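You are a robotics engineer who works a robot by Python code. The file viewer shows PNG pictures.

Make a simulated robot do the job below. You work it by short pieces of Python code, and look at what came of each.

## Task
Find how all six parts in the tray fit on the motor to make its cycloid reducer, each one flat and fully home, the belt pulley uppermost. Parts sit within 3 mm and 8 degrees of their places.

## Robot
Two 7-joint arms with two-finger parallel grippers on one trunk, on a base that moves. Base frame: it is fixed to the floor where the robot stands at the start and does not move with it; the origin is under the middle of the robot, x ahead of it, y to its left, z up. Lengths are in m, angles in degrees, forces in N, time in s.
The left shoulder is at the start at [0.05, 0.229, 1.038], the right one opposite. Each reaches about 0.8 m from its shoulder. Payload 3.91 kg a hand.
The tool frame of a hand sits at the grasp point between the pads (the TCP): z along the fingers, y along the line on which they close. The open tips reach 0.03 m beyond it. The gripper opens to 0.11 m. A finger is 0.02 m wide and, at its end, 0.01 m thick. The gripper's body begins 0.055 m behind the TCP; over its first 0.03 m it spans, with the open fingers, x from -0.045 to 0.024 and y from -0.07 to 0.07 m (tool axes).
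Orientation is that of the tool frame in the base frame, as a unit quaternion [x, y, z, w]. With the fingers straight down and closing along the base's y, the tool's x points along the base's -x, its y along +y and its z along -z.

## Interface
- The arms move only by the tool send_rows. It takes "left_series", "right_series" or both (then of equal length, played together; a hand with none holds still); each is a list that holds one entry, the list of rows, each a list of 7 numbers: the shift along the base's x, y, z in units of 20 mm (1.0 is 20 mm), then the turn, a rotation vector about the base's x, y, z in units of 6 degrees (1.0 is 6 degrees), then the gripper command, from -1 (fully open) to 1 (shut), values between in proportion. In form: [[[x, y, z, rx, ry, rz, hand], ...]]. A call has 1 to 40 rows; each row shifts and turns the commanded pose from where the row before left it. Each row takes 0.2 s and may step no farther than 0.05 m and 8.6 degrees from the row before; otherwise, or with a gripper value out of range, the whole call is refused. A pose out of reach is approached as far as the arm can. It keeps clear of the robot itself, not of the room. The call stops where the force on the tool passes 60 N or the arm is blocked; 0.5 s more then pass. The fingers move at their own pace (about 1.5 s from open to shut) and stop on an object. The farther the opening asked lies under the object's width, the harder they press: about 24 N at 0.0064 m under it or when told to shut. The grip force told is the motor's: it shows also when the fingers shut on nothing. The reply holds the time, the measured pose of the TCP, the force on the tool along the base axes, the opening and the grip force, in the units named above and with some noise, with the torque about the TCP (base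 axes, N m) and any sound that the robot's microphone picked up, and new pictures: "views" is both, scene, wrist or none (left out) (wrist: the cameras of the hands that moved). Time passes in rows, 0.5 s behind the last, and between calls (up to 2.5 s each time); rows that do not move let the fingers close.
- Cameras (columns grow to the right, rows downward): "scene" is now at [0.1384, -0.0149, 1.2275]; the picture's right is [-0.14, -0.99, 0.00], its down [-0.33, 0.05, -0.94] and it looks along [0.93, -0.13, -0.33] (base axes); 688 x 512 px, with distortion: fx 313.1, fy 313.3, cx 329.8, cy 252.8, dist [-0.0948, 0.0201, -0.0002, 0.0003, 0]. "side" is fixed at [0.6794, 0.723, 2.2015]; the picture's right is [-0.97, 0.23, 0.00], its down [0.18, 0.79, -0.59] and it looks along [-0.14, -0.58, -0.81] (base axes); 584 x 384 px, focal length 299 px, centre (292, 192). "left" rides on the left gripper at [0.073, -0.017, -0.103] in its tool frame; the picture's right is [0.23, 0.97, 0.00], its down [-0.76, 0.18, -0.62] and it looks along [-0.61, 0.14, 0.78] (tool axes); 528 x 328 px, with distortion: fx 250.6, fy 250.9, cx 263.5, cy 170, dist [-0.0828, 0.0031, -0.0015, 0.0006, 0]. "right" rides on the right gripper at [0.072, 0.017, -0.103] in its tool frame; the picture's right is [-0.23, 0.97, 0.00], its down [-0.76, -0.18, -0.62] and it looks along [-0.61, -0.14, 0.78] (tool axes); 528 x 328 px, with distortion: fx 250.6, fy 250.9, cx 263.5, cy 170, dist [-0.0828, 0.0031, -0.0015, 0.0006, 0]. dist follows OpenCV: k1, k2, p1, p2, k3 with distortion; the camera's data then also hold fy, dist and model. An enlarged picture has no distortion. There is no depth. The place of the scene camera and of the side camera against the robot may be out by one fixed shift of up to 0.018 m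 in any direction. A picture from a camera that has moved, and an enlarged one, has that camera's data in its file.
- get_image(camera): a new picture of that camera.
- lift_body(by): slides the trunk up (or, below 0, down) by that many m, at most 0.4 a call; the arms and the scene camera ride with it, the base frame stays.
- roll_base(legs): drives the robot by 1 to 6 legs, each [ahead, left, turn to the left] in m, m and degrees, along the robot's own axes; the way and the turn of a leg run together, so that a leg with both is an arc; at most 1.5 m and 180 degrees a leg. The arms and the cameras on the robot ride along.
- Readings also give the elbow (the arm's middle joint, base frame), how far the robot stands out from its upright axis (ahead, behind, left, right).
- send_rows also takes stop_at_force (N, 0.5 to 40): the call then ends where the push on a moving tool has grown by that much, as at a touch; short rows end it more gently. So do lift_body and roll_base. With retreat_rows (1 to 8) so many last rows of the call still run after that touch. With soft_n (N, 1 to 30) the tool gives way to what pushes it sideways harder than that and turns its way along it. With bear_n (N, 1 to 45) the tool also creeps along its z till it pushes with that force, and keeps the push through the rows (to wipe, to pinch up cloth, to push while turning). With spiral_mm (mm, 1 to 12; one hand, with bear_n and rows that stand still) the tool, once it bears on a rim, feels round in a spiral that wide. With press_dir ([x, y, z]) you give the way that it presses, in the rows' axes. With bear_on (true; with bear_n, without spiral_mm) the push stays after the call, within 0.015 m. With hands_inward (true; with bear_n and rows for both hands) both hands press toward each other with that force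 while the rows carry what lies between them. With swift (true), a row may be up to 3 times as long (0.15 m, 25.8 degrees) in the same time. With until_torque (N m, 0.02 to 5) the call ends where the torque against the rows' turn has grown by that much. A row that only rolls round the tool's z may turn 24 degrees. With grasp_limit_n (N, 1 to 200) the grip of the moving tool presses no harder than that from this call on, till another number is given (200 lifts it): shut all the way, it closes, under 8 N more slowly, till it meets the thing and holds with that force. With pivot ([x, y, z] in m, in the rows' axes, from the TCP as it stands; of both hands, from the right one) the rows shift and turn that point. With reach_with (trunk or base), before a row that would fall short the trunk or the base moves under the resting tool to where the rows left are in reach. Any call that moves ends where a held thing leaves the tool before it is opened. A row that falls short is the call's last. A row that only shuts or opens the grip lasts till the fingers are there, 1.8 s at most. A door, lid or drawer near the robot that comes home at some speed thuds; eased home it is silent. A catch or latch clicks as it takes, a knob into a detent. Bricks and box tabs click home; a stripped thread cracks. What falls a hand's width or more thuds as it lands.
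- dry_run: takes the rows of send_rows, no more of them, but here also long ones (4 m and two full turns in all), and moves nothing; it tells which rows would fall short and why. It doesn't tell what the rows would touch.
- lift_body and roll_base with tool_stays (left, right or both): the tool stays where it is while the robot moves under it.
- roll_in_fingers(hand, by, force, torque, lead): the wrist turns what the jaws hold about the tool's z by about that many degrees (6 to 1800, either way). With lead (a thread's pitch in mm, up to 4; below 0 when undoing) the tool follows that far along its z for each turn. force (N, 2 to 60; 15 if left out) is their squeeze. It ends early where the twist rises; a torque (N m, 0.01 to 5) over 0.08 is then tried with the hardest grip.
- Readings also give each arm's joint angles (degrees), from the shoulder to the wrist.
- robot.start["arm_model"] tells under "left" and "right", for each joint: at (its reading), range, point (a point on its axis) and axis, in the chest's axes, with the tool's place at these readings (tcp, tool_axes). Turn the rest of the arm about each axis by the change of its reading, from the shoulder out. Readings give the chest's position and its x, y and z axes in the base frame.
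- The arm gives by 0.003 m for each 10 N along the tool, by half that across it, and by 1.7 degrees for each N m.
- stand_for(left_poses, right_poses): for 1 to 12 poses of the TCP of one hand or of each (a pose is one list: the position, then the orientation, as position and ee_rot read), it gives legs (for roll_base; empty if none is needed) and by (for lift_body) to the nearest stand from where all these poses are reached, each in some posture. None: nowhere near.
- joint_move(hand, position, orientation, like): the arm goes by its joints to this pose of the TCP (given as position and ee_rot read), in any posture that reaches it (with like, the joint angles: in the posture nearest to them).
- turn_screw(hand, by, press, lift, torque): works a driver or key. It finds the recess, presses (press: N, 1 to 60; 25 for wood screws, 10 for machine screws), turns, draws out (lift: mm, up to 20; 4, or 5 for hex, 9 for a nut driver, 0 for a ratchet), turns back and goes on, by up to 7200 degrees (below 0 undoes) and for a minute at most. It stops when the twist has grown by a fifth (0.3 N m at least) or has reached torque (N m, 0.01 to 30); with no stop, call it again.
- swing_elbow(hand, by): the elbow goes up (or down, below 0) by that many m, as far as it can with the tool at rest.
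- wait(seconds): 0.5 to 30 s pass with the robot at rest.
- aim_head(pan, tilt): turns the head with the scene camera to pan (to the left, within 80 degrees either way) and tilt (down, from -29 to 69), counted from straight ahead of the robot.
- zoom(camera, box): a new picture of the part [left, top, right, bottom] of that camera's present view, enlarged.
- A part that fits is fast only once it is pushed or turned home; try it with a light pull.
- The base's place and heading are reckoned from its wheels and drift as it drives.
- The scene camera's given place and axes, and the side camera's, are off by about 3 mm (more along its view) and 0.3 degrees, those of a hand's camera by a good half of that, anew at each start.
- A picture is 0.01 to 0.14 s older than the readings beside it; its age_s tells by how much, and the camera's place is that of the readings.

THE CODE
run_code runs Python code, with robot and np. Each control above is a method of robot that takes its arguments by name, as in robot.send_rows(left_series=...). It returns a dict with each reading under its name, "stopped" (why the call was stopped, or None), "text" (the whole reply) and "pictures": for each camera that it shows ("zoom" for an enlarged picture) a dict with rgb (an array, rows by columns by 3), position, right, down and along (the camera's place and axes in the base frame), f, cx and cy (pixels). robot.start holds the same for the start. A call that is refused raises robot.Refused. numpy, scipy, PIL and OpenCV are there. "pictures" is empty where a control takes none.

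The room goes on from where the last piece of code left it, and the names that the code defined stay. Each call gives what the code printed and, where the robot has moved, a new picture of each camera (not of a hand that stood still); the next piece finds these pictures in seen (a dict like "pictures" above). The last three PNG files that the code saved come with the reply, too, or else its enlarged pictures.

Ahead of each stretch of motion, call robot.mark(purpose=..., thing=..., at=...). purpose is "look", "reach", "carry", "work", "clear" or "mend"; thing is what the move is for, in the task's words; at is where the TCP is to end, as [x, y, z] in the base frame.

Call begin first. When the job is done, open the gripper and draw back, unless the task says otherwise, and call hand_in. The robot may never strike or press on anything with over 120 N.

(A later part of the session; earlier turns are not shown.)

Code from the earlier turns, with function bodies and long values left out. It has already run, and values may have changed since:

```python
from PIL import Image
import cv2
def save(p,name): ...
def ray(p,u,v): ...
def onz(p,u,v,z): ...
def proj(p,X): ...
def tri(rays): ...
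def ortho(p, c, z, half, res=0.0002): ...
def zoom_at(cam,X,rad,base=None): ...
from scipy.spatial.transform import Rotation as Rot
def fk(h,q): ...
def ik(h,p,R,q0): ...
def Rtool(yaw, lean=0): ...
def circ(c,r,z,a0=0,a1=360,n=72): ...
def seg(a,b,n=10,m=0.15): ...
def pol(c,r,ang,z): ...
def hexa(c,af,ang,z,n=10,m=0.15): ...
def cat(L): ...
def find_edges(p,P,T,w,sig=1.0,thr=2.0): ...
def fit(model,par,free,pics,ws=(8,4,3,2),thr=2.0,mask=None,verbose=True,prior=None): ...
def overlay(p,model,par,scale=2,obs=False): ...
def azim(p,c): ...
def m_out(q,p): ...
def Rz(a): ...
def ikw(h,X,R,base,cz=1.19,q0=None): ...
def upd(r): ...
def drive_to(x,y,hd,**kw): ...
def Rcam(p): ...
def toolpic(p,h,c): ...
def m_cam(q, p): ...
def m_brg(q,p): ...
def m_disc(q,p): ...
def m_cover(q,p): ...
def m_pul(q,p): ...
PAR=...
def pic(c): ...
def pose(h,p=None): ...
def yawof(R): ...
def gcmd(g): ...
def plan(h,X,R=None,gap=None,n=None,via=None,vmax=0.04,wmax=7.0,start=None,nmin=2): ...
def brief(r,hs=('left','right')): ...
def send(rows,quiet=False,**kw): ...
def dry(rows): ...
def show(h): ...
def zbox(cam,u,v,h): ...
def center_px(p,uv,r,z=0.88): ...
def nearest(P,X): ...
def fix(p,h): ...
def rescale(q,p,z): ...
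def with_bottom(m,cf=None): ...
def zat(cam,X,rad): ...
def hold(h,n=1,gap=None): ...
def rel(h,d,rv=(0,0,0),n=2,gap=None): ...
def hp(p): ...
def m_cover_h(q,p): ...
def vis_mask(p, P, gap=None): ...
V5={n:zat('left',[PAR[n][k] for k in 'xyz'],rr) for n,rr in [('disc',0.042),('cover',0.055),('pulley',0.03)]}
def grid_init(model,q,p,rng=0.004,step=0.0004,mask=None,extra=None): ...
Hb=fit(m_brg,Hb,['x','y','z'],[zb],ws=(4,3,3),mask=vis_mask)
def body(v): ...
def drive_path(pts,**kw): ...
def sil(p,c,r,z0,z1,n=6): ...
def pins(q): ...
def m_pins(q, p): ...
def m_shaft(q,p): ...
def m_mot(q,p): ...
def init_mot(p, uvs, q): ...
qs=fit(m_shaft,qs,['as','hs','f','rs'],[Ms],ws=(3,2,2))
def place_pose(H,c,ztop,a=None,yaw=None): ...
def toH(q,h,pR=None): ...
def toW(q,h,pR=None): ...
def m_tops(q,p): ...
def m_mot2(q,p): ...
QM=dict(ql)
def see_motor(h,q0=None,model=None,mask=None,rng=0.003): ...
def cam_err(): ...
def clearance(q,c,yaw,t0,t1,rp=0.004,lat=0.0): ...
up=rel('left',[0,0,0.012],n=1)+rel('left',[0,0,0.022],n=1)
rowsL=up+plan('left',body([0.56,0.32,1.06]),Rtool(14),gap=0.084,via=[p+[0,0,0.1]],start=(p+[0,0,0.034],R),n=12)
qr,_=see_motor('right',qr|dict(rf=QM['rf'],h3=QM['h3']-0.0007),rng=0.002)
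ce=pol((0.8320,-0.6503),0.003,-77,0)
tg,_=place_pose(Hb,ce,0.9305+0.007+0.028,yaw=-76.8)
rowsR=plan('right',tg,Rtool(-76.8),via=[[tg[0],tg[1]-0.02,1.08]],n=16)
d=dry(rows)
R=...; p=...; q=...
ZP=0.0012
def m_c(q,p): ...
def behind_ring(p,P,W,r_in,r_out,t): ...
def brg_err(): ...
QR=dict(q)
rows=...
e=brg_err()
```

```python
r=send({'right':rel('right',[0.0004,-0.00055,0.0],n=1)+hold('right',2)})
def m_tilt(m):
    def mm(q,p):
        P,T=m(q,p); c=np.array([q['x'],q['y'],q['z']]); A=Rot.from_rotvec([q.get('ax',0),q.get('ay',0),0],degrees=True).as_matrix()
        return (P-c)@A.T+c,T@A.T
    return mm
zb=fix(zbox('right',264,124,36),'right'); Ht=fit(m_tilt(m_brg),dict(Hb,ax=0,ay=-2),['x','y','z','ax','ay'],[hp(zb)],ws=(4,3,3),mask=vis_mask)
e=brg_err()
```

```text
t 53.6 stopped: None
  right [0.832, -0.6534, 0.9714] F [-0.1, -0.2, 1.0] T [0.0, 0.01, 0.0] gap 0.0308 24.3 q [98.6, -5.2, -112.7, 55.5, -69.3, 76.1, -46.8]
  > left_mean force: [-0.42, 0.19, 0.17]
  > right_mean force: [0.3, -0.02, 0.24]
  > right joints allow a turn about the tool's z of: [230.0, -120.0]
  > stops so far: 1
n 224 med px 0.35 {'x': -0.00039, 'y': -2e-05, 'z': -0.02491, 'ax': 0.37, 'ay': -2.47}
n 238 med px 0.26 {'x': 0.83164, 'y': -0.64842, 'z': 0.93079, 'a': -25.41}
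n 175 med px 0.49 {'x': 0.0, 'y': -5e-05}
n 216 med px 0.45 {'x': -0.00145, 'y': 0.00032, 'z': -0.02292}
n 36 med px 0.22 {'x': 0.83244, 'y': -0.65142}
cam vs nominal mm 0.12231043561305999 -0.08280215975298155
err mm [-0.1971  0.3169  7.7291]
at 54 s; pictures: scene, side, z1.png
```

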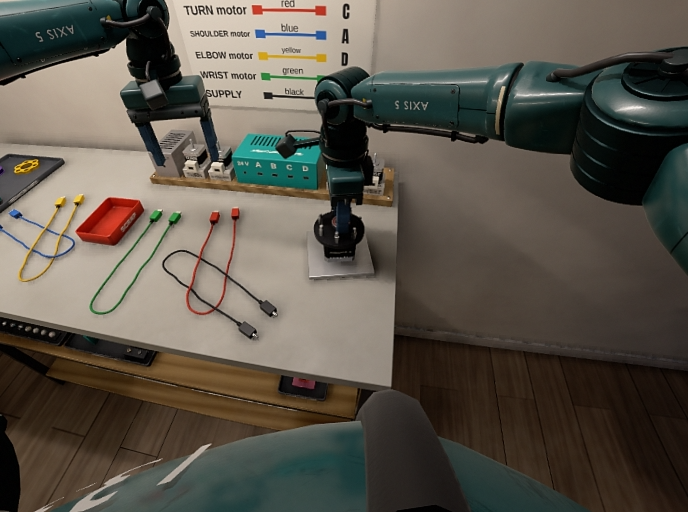

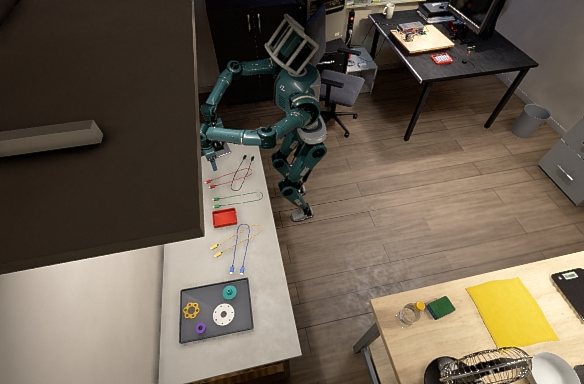

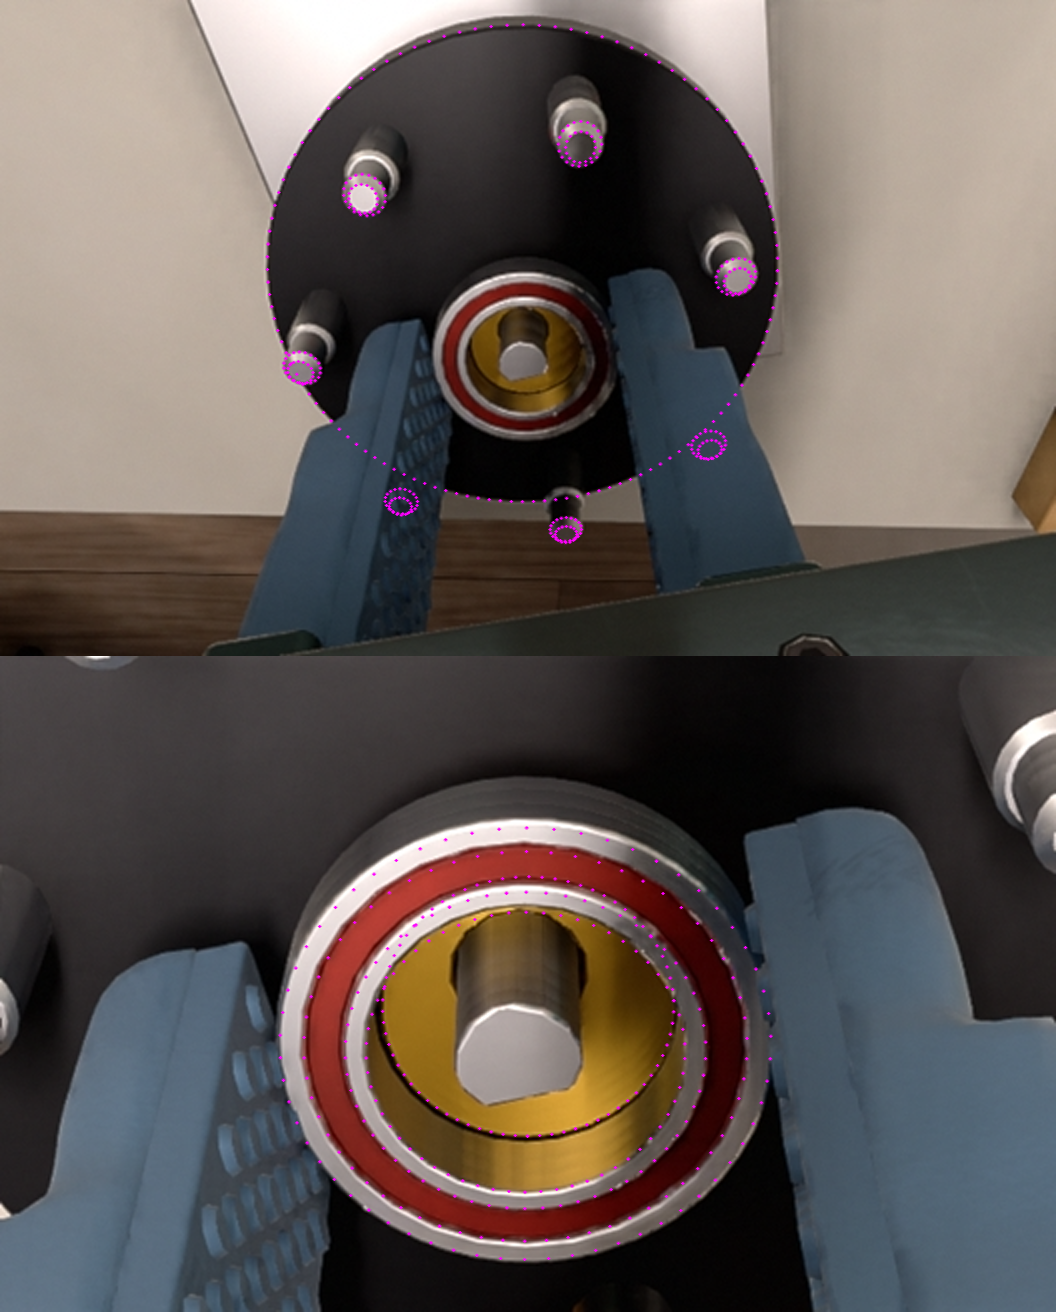

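```python
rows=rel('right',[0.0002,-0.0006,0],n=1)+hold('right')+rel('right',[0,0,-0.003],n=3)+rel('right',[0,0,-0.0055],n=2)
r=send({'right':rows},stop_at_force=4)
zb=fix(zbox('right',264,124,36),'right'); Ht=fit(m_tilt(m_brg),Ht,['x','y','z','ax','ay'],[hp(zb)],ws=(5,4,3,3),mask=vis_mask)
e=brg_err()
```

```text
t 55.4 stopped: None
  right [0.8329, -0.6548, 0.9638] F [-1.0, -0.9, 1.1] T [0.01, 0.01, 0.02] gap 0.0308 23.8 q [97.8, -5.3, -113.0, 55.1, -69.7, 75.5, -47.0]
  > right joints allow a turn about the tool's z of: [230.0, -120.0]
  > stops so far: 1
n 224 med px 0.34 {'x': -0.00053, 'y': 5e-05, 'z': -0.02456, 'ax': 0.35, 'ay': -1.62}
n 232 med px 0.24 {'x': 0.8315, 'y': -0.64962, 'z': 0.93076, 'a': -25.4}
n 207 med px 0.71 {'x': -0.00041, 'y': -4e-05}
n 219 med px 0.42 {'x': -0.00123, 'y': 0.00023, 'z': -0.02328}
n 61 med px 0.78 {'x': 0.83233, 'y': -0.65266}
cam vs nominal mm 0.13818031780765683 -0.11694725295530173
err mm [0.4517 0.2838 0.4419]
at 55 s; pictures: scene, right, side, z1.png
```

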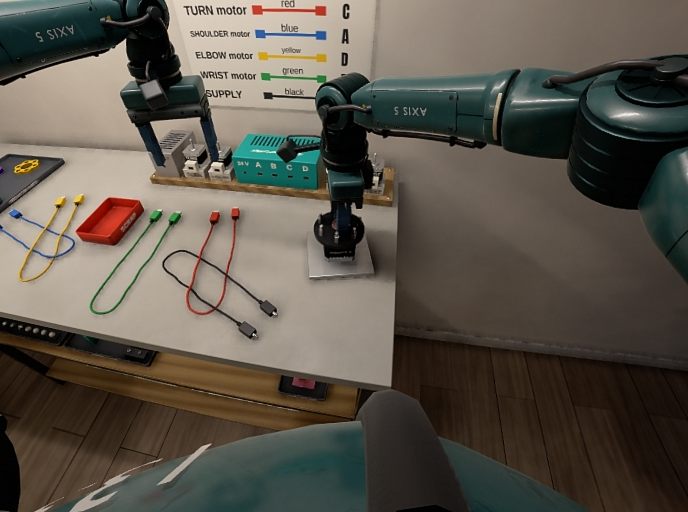

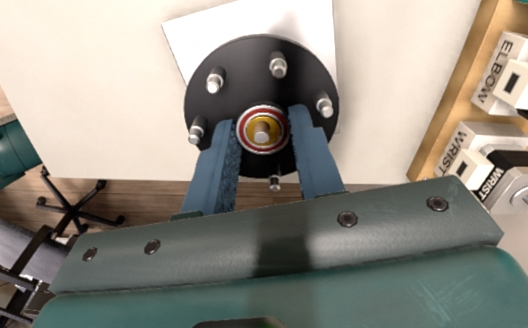

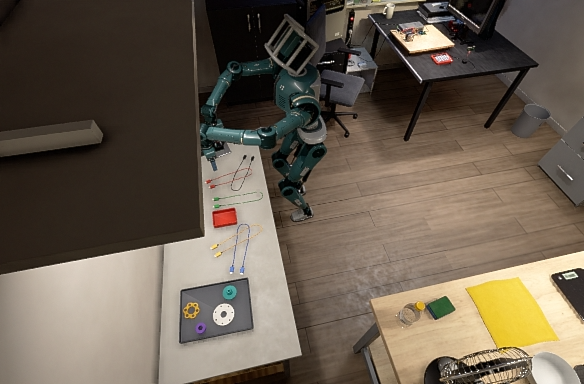

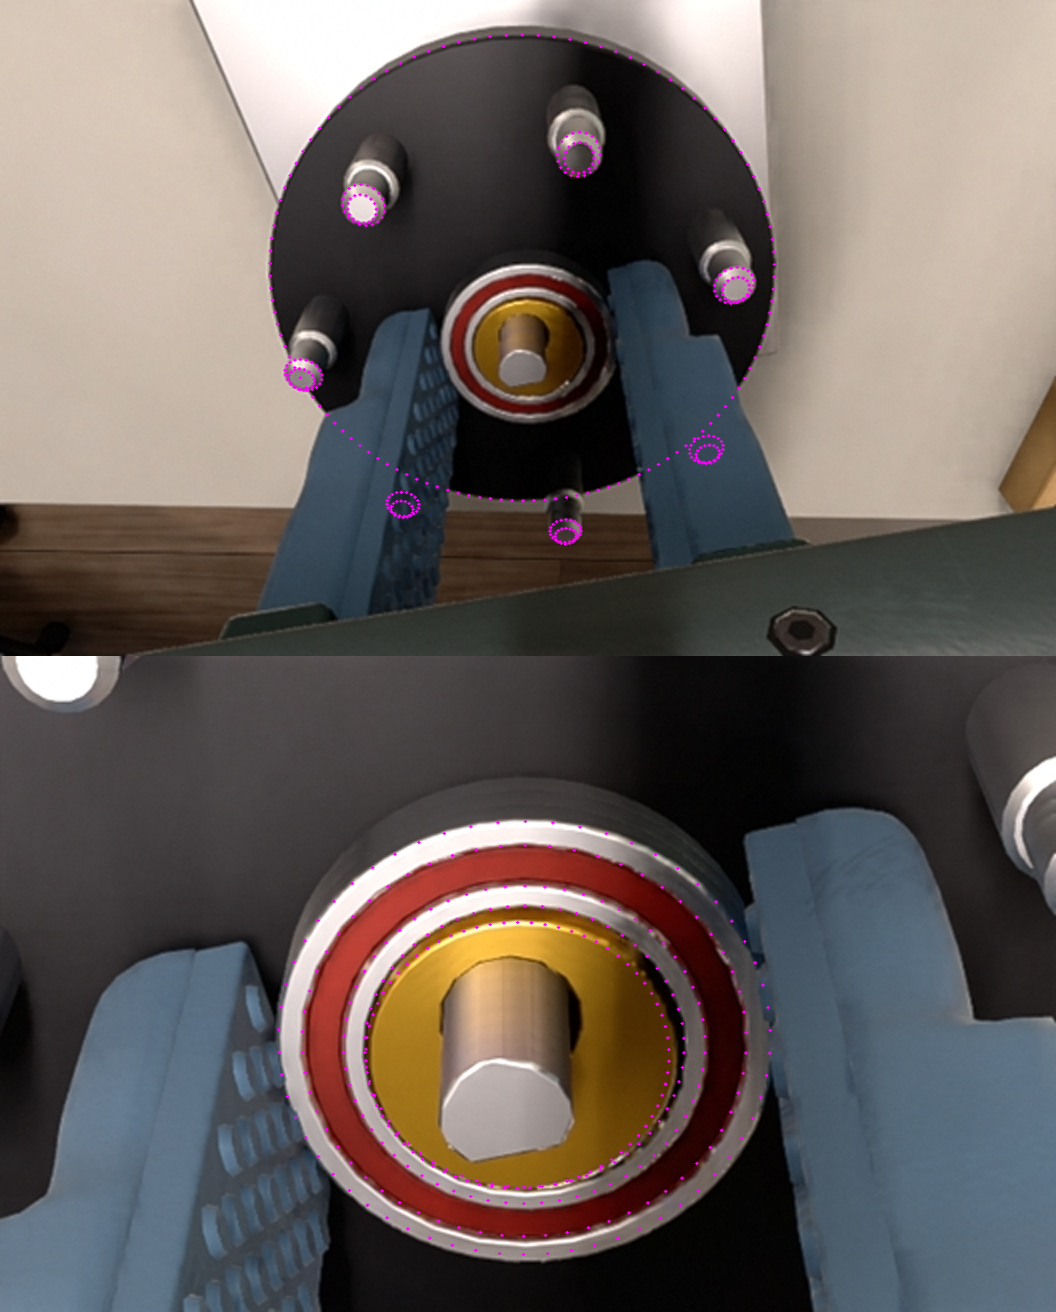

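```python
p,R=pose('right')
robot.mark(purpose='work',thing='press the bearing home',at=[float(p[0]),float(p[1]),float(p[2]-0.001)])
r=send({'right':rel('right',[-0.001,0,0],n=1)+rel('right',[0,0,-0.004],n=2)+hold('right',1)})
zb=fix(zbox('right',264,124,36),'right'); Ht=fit(m_tilt(m_brg),Ht,['x','y','z','ax','ay'],[hp(zb)],ws=(5,4,3,3),mask=vis_mask)
e=brg_err()
robot.mark(purpose='clear',thing='bearing',at=[0.80,-0.82,1.06])
r=send({'right':rel('right',[0,0,0.0035],n=1)+rel('right',[0,0,0.001],n=1,gap=0.036)})
q,z=see_motor('right',QR)
zb=fix(zbox('right',264,124,36),'right'); Wb=grid_init(m_brg,toW(dict(Ht,ax=0,ay=0),'right'),zb,0.0015,0.0001,vis_mask)
Wb=fit(m_tilt(m_brg),Wb,['x','y','z','ax','ay'],[zb],ws=(4,3,3),mask=vis_mask)
print('bearing rel. motor mm',1000*(np.array([Wb[k]-q[k] for k in 'xyz'])-[0,0,ZP]))
Image.fromarray(overlay(zb,m_tilt(m_brg),Wb,2)).save('z1.png')
```

```text
t 56.3 stopped: None
  right [0.8326, -0.6535, 0.9626] F [0.8, 0.0, 9.7] T [-0.02, 0.06, 0.0] gap 0.0308 23.9 q [97.8, -5.1, -113.0, 55.4, -69.8, 75.2, -46.7]
  > right joints allow a turn about the tool's z of: [230.0, -120.0]
  > stops so far: 1
n 222 med px 0.28 {'x': -0.00056, 'y': 0.00012, 'z': -0.0243, 'ax': -0.05, 'ay': 0.25}
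n 230 med px 0.26 {'x': 0.83099, 'y': -0.64944, 'z': 0.93203, 'a': -25.4}
n 225 med px 0.45 {'x': -0.00014, 'y': -2e-05}
n 222 med px 0.26 {'x': -0.00046, 'y': 9e-05, 'z': -0.02447}
n 64 med px 0.42 {'x': 0.83198, 'y': -0.65229}
cam vs nominal mm 0.3040532399001261 0.06775750200183062
err mm [-0.1958 -0.2186 -0.1566]
t 57.2 stopped: None
  right [0.8323, -0.654, 0.9623] F [0.8, -0.7, -0.5] T [-0.04, 0.0, 0.0] gap 0.036 0.2 q [97.8, -5.0, -112.9, 55.6, -69.7, 75.4, -46.7]
  > right joints allow a turn about the tool's z of: [230.0, -120.0]
  > stops so far: 1
n 225 med px 0.25 {'x': 0.83219, 'y': -0.64931, 'z': 0.93072, 'a': -25.3}
n 240 med px 0.31 {'x': 0.83276, 'y': -0.65218, 'z': 0.93959, 'ax': 0.24, 'ay': -0.19}
bearing rel. motor mm [ 0.5714 -2.8647  7.6746]
at 57 s; pictures: scene, right, side, z1.png
```

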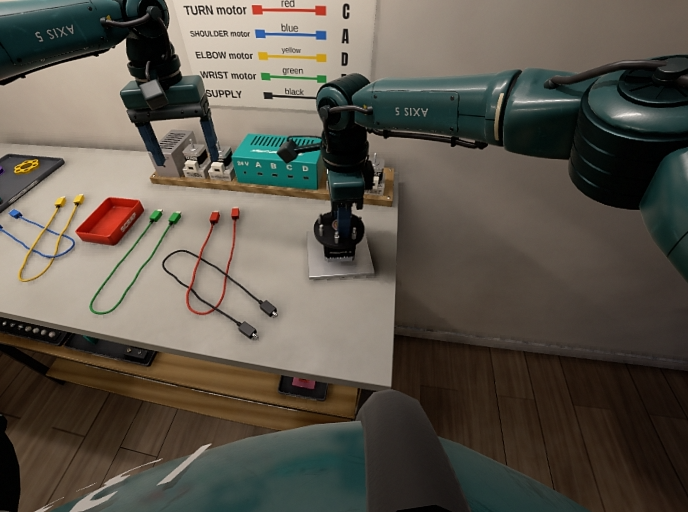

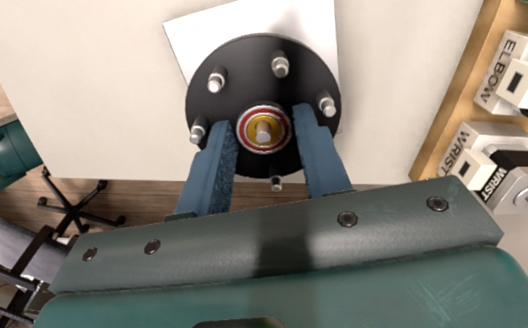

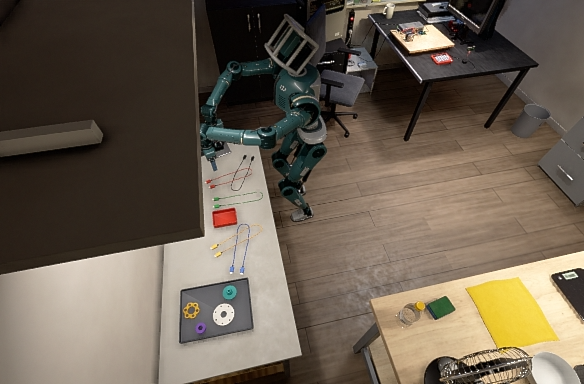

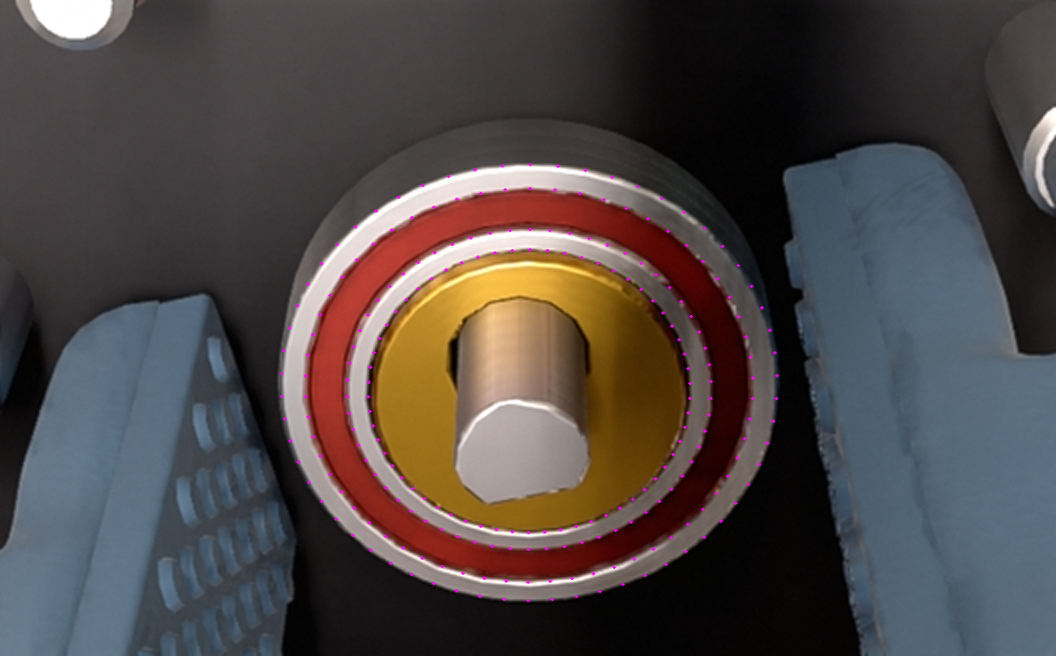

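```python
p,R=pose('right')
up=rel('right',[0,0,0.012],n=1)+rel('right',[0,0,0.020],n=1)
tg=body([0.5545,0.0175,1.04])
robot.mark(purpose='clear',thing='bearing',at=[float(v) for v in tg])
r=send({'right':up+plan('right',tg,Rtool(-5.5),gap=0.034,via=[p+[0,0,0.07]],start=(p+[0,0,0.032],R),n=11)})
save(zat('scene',[qs['x'],qs['y'],qs['z']+.01],0.05),'z2.png')
robot.mark(purpose='reach',thing='output flange',at=[0.861,0.253,0.916])
r=drive_path([(0.315,0.13,11)]); brief(r); print(r['robot x, y, heading'],r['chest position'],r['chest axes'])
z=zat('right',[0.861,0.253,0.88],0.05); save(z,'z1.png')
```

```text
Traceback (most recent call last):
  File "code46", line 5, in <module>
    r=send({'right':up+plan('right',tg,Rtool(-5.5),gap=0.034,via=[p+[0,0,0.07]],start=(p+[0,0,0.032],R),n=11)})
  File "code16", line 30, in send
    r=upd(robot.send_rows(**{h+'_series':[v] for h,v in rows.items()},**kw))
          ~~~~~~~~~~~~~~~^^^^^^^^^^^^^^^^^^^^^^^^^^^^^^^^^^^^^^^^^^^^^^^^^^
Refused: row 8 steps farther than a row can; nothing moved
at 57 s; pictures: scene, side
```

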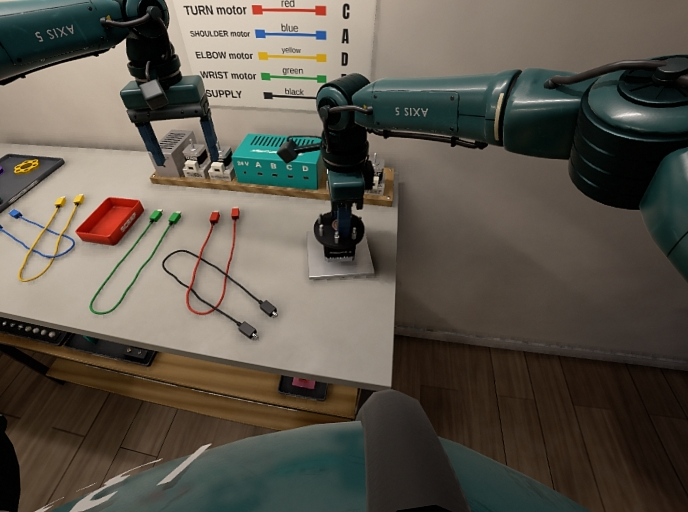

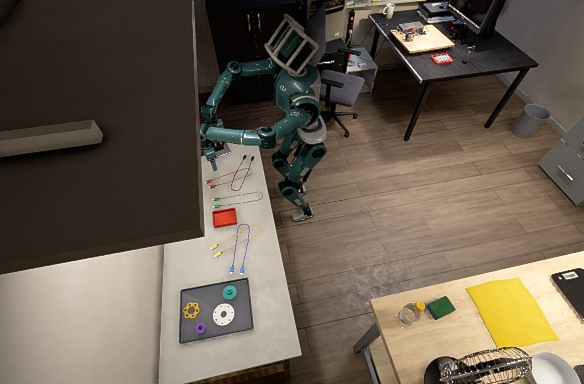

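```python
robot.mark(purpose='clear',thing='bearing',at=[float(v) for v in tg])
r=send({'right':up+plan('right',tg,Rtool(-5.5),via=[p+[0,0,0.07]],start=(p+[0,0,0.032],R),n=12)})
save(zat('scene',[qs['x'],qs['y'],qs['z']+.01],0.05),'z2.png')
robot.mark(purpose='reach',thing='output flange',at=[0.861,0.253,0.916])
r=drive_path([(0.315,0.13,11)]); brief(r); print(r['robot x, y, heading'],r['chest position'],r['chest axes'])
z=zat('right',[0.861,0.253,0.88],0.05); save(z,'z1.png')
```

```text
t 60.3 stopped: None
  right [0.8522, -0.6857, 1.0396] F [-0.9, 0.1, -0.4] T [0.04, 0.0, 0.02] gap 0.036 0.0 q [101.3, -0.2, -103.2, 54.1, -73.1, 86.0, -121.8]
  > right joints allow a turn about the tool's z of: [310.0, -50.0]
  > stops so far: 1
t 67.9 stopped: None
  left [0.8044, 0.5478, 1.0616] F [-0.3, -0.6, 0.6] T [-0.03, -0.03, 0.02] gap 0.0842 0.0 q [106.7, 44.0, -106.8, 70.5, -76.9, 89.2, -141.5]
  right [0.8556, 0.2481, 1.0396] F [0.3, 0.6, -0.2] T [-0.04, -0.01, 0.0] gap 0.036 0.0 q [101.3, -0.2, -103.2, 54.1, -73.1, 86.0, -121.6]
  > stops so far: 1
[0.3145, 0.1255, 10.7] [0.3157, 0.1281, 1.1875] [[0.983, 0.1836, -0.0002], [-0.1836, 0.983, -0.0002], [0.0001, 0.0003, 1.0]]
at 68 s; pictures: scene, right, left, side, z2.png, z1.png
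```

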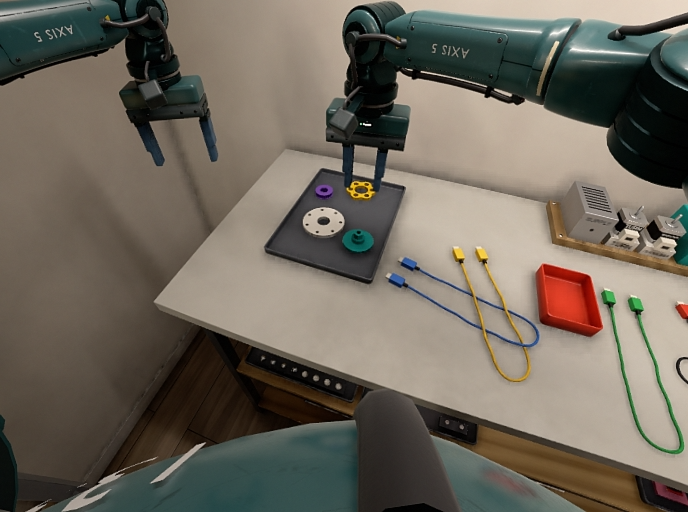

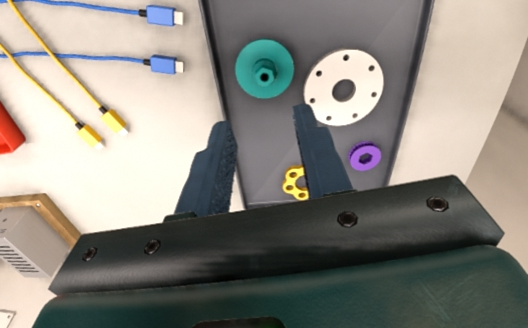

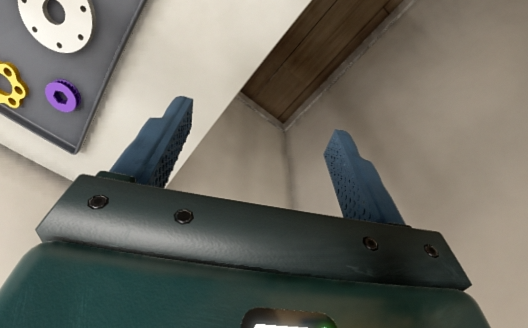

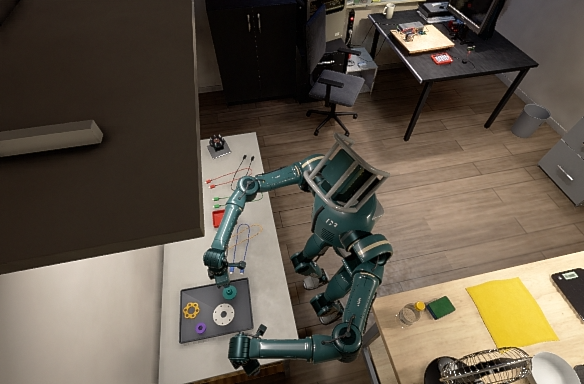

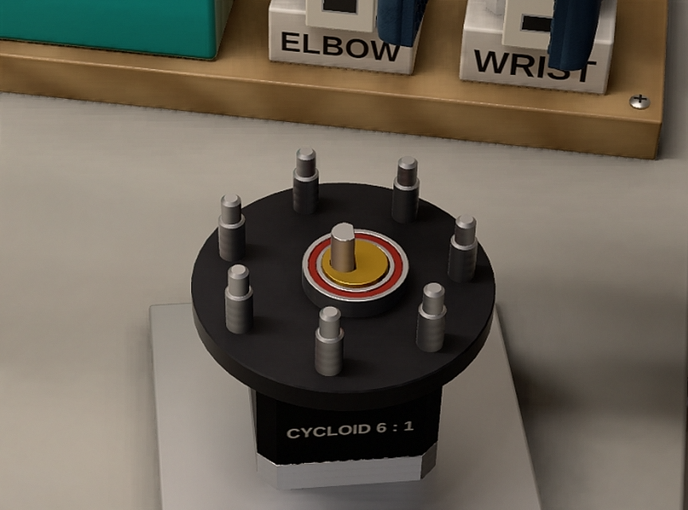

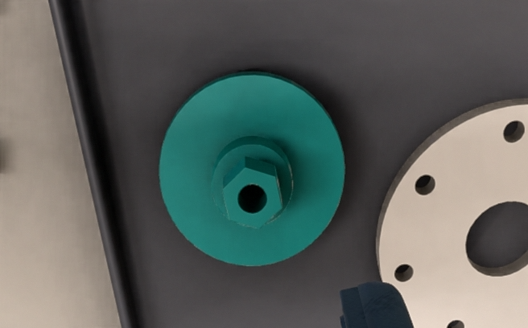

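```python
p,R=show('right'); base=fix(pic('right'),'right')
X=onz(base,343,90,0.871); zc=zat('right',X,0.055)
qc=grid_init(m_cover,dict(V5['cover']['fit'],x=X[0],y=X[1],z=0.871),zc,0.003,0.0003)
qc=fit(m_cover,qc,['x','y','z','a','R','r','rh'],[zc],ws=(4,3,2),mask=vis_mask)
X=onz(z,252,198,0.896); z=zat('right',[X[0],X[1],0.88],0.038)
qo=grid_init(m_out,dict(PAR['out'],x=X[0],y=X[1],z=qc['z']+0.0043),z,0.002,0.0002)
qo=fit(m_out,qo,['x','y','z','a'],[z],ws=(4,3,2))
DRIFT=np.array([qc['x']-0.8962,qc['y']-0.337,0]); print('drift',DRIFT,qc['a']-178.65, 'flange',qo['x']-DRIFT[0],qo['y']-DRIFT[1])
Image.fromarray(np.vstack([overlay(z,m_out,qo,1.5),overlay(zc,m_cover,qc,1.5)])).save('z1.png')
assert abs(qo['z']-qc['z']-0.0043)<0.002 and abs(qo['a']-5.5)<3
zt=qc['z']+0.0043
tg=np.array([qo['x'],qo['y'],zt+0.0092+0.002+0.03])
robot.mark(purpose='reach',thing='output flange',at=[float(v) for v in tg])
r=send({'right':plan('right',tg,Rtool(qo['a']),gap=0.03,via=[[tg[0],tg[1],0.98]],n=8)+hold('right',1,gap=0.03)}); p,R=show('right')
zo=zat('right',[qo['x'],qo['y'],0.881],0.036); zoh=hp(zo)
Ho=grid_init(m_out,toH(dict(qo,z=zt),'right'),zoh,0.003,0.0002,vis_mask)
Ho=fit(m_out,Ho,['x','y','z','a'],[zoh],ws=(4,3,2),mask=vis_mask)
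Image.fromarray(overlay(zoh,m_out,Ho,2)).save('z2.png')
```

```text
right tcp [0.8563 0.2484 1.0404] yaw 4.73 z axis [ 0.0026  0.003  -1.    ]
n 247 med px 0.11 {'x': 0.89941, 'y': 0.33339, 'z': 0.87135, 'a': 178.47, 'R': 0.04392, 'r': 0.01347, 'rh': 0.00326}
n 229 med px 0.28 {'x': 0.86375, 'y': 0.24868, 'z': 0.87644, 'a': 4.09}
drift [ 0.0032 -0.0036  0.    ] -0.1822702196994328 flange 0.8605377962951833 0.2522917812634339
t 69.8 stopped: None
  right [0.8616, 0.2474, 0.9158] F [0.0, 0.3, 0.3] T [0.05, -0.03, -0.02] gap 0.0298 0.1 q [88.8, -2.7, -107.8, 48.8, -79.0, 75.9, -123.3]
  > right joints allow a turn about the tool's z of: [300.0, -50.0]
  > stops so far: 1
right tcp [0.8616 0.2474 0.9172] yaw 4.19 z axis [ 0.0002  0.0001 -1.    ]
n 203 med px 0.49 {'x': 0.00072, 'y': -7e-05, 'z': -0.041, 'a': 1.42}
at 70 s; pictures: scene, right, side, z1.png, z2.png
```

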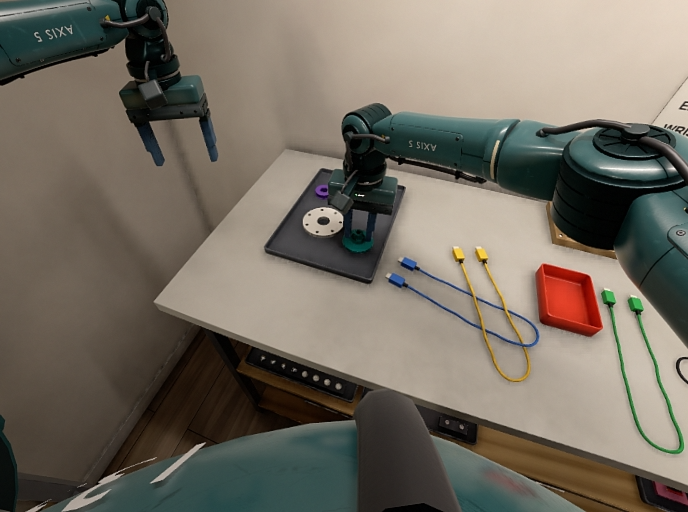

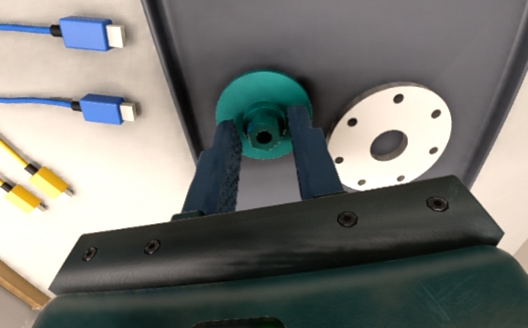

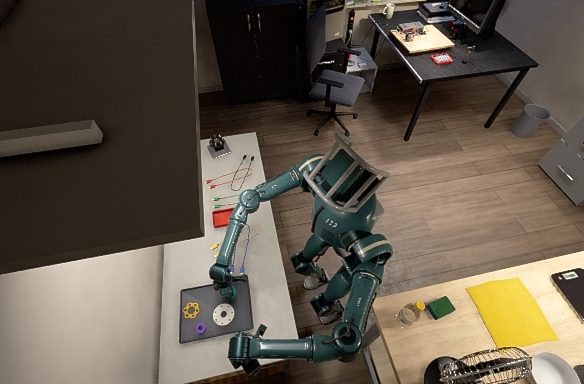

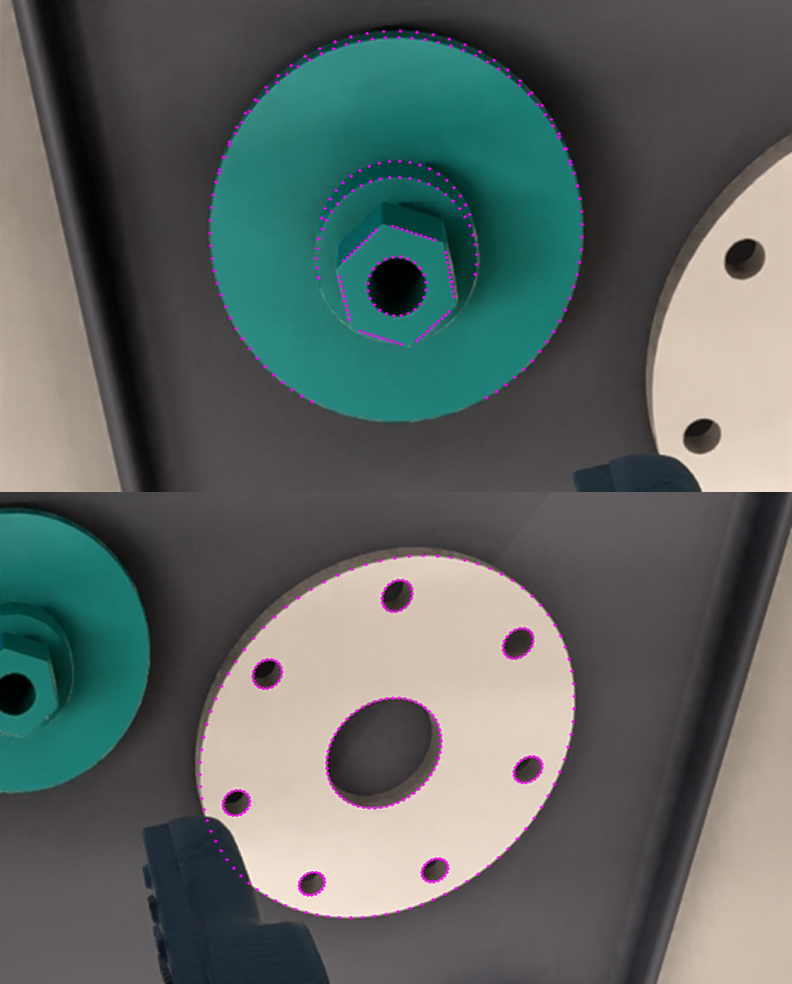

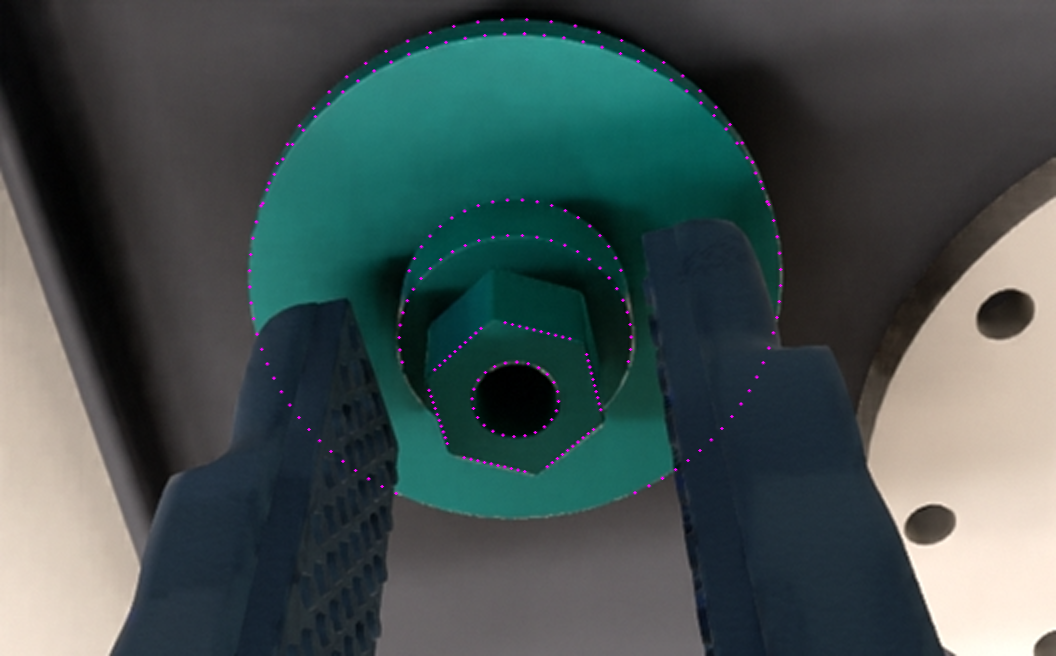

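```python
r=send({'right':rel('right',[0.0003,0,0],rv=[0,0,1.2],n=1,gap=0)+hold('right',1,gap=0)}); p,R=show('right')
zc=zat('right',[qc['x'],qc['y'],qc['z']],0.05)
qc2=grid_init(m_cover,qc,zc,0.003,0.0003,vis_mask); qc2=fit(m_cover,qc2,['x','y','z','a'],[zc],ws=(4,3,2),mask=vis_mask)
print('cover top below TCP',qc2['z']-p[2])
zo=fix(zbox('right',264,117,50),'right'); zoh=hp(zo)
Ho=grid_init(m_out,dict(Ho,a=0),zoh,0.0015,0.0001,vis_mask)
Ho=fit(m_out,Ho,['x','y','z','a'],[zoh],ws=(4,3,2),mask=vis_mask)
Image.fromarray(overlay(zoh,m_out,Ho,2)).save('z2.png'); ZO0=zoh
zs=zat('scene',[qo['x']-0.007,qo['y'],0.89],0.04); save(zs,'z1.png')
```

```text
t 70.3 stopped: None
  right [0.8618, 0.2472, 0.9161] F [0.1, 0.4, 0.0] T [0.0, 0.0, 0.0] gap 0.0167 24.0 q [88.9, -2.7, -107.8, 48.9, -79.0, 75.9, -124.3]
  > right joints allow a turn about the tool's z of: [300.0, -40.0]
  > stops so far: 1
right tcp [0.8621 0.2475 0.9164] yaw 5.23 z axis [ 0.0023 -0.001  -1.    ]
n 223 med px 0.14 {'x': 0.8985, 'y': 0.33224, 'z': 0.87027, 'a': 178.47}
cover top below TCP -0.0461114490326584
n 157 med px 0.42 {'x': 0.00037, 'y': 1e-05, 'z': -0.04056, 'a': -4.25}
at 70 s; pictures: scene, right, side, z2.png, z1.png
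```

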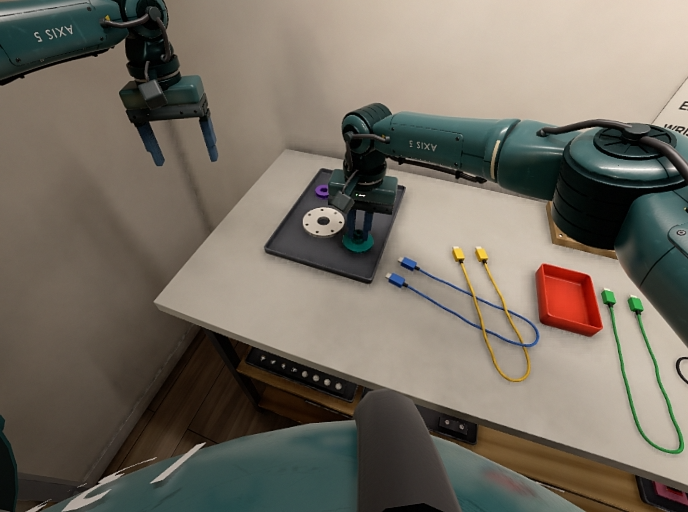

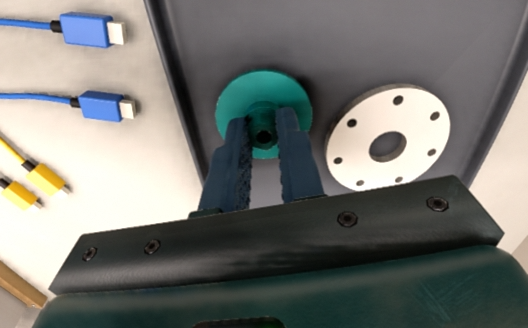

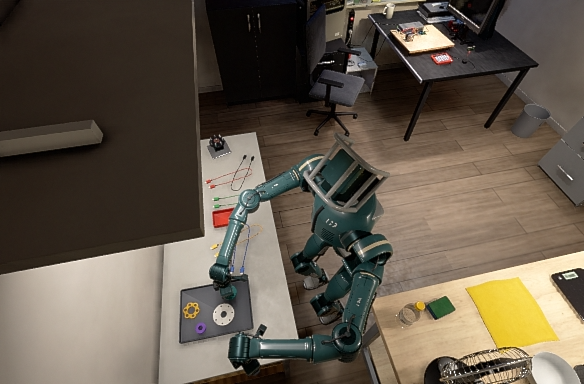

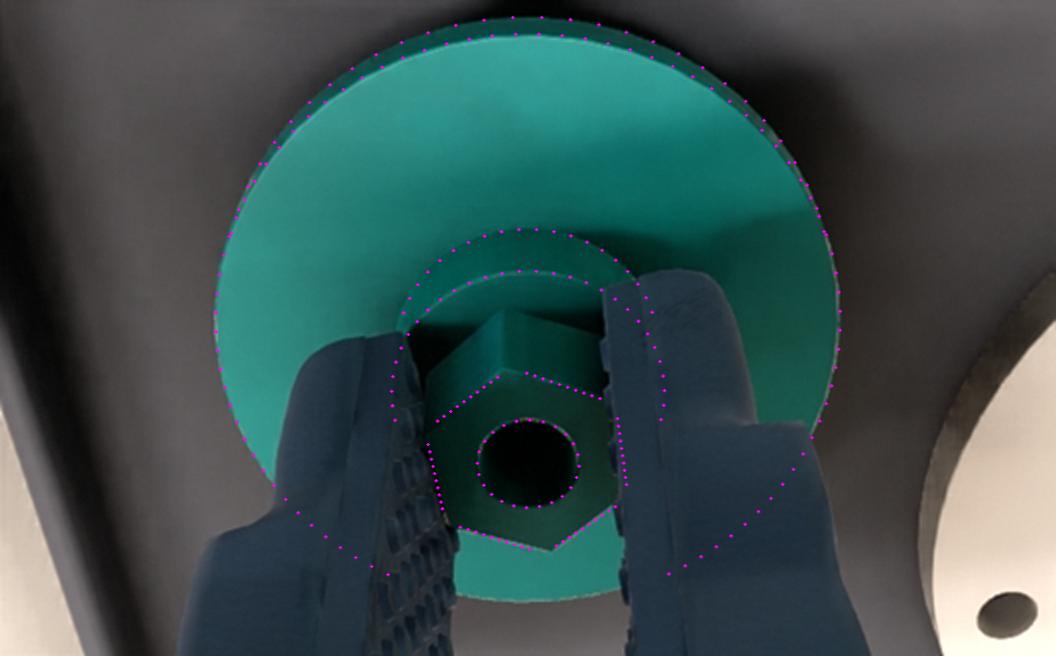

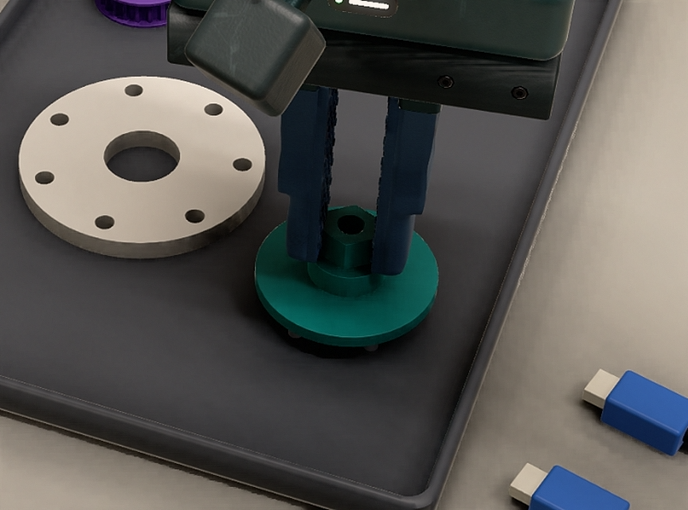

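```python
tg=body([0.48,-0.17,1.09])
robot.mark(purpose='carry',thing='output flange',at=[float(v) for v in tg])
r=send({'right':plan('right',tg,Rtool(11-17),via=[[p[0],p[1],1.06]],n=12)})
robot.mark(purpose='reach',thing='cycloid disc',at=[1.026,0.285,0.895])
r=drive_path([(0.322,0.115,-23)]); brief(r); print(r['robot x, y, heading'],r['chest position'],r['chest axes'])
p,R=show('right')
zs=zat('scene',p+[-0.007,0,-0.03],0.04); save(zs,'z1.png'); SO2=zs; SO2pose=(p,R)
zoh=hp(fix(zbox('right',264,117,50),'right'))
Ho=fit(m_out,dict(Ho,a=0),['x','y','z','a'],[zoh],ws=(4,3,2),mask=vis_mask)
zd=zat('left',[1.031,0.286,0.871],0.045)
Image.fromarray(np.vstack([overlay(zoh,m_out,Ho,2),cv2.resize(zd['rgb'],None,fx=2,fy=2)])).save('z2.png')
```

```text
t 73.2 stopped: None
  right [0.8178, 0.05, 1.0896] F [0.1, 0.7, -0.6] T [0.02, 0.0, 0.01] gap 0.0163 24.2 q [111.7, 37.6, -103.4, 94.2, -73.1, 89.1, -108.9]
  > right joints allow a turn about the tool's z of: [290.0, -60.0]
  > stops so far: 1
t 75.3 stopped: None
  left [0.962, 0.1977, 1.0616] F [0.2, 0.0, 0.2] T [-0.03, -0.06, -0.02] gap 0.0842 0.0 q [106.7, 44.0, -106.8, 70.5, -76.9, 89.2, -141.4]
  right [0.6998, -0.2257, 1.0887] F [1.1, 0.4, -0.2] T [-0.02, 0.03, 0.02] gap 0.0163 24.2 q [111.7, 37.6, -103.4, 94.3, -73.1, 89.1, -108.9]
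  > stops so far: 1
[0.3213, 0.1155, -22.7] [0.3224, 0.1179, 1.188] [[0.9216, -0.3882, -0.0001], [0.3882, 0.9216, -0.0005], [0.0003, 0.0004, 1.0]]
right tcp [ 0.6983 -0.2235  1.0905] yaw -39.39 z axis [-0.0009 -0.0038 -1.    ]
n 158 med px 0.41 {'x': 0.00046, 'y': -4e-05, 'z': -0.04088, 'a': -1.11}
at 75 s; pictures: scene, right, left, side, z1.png, z2.png
```

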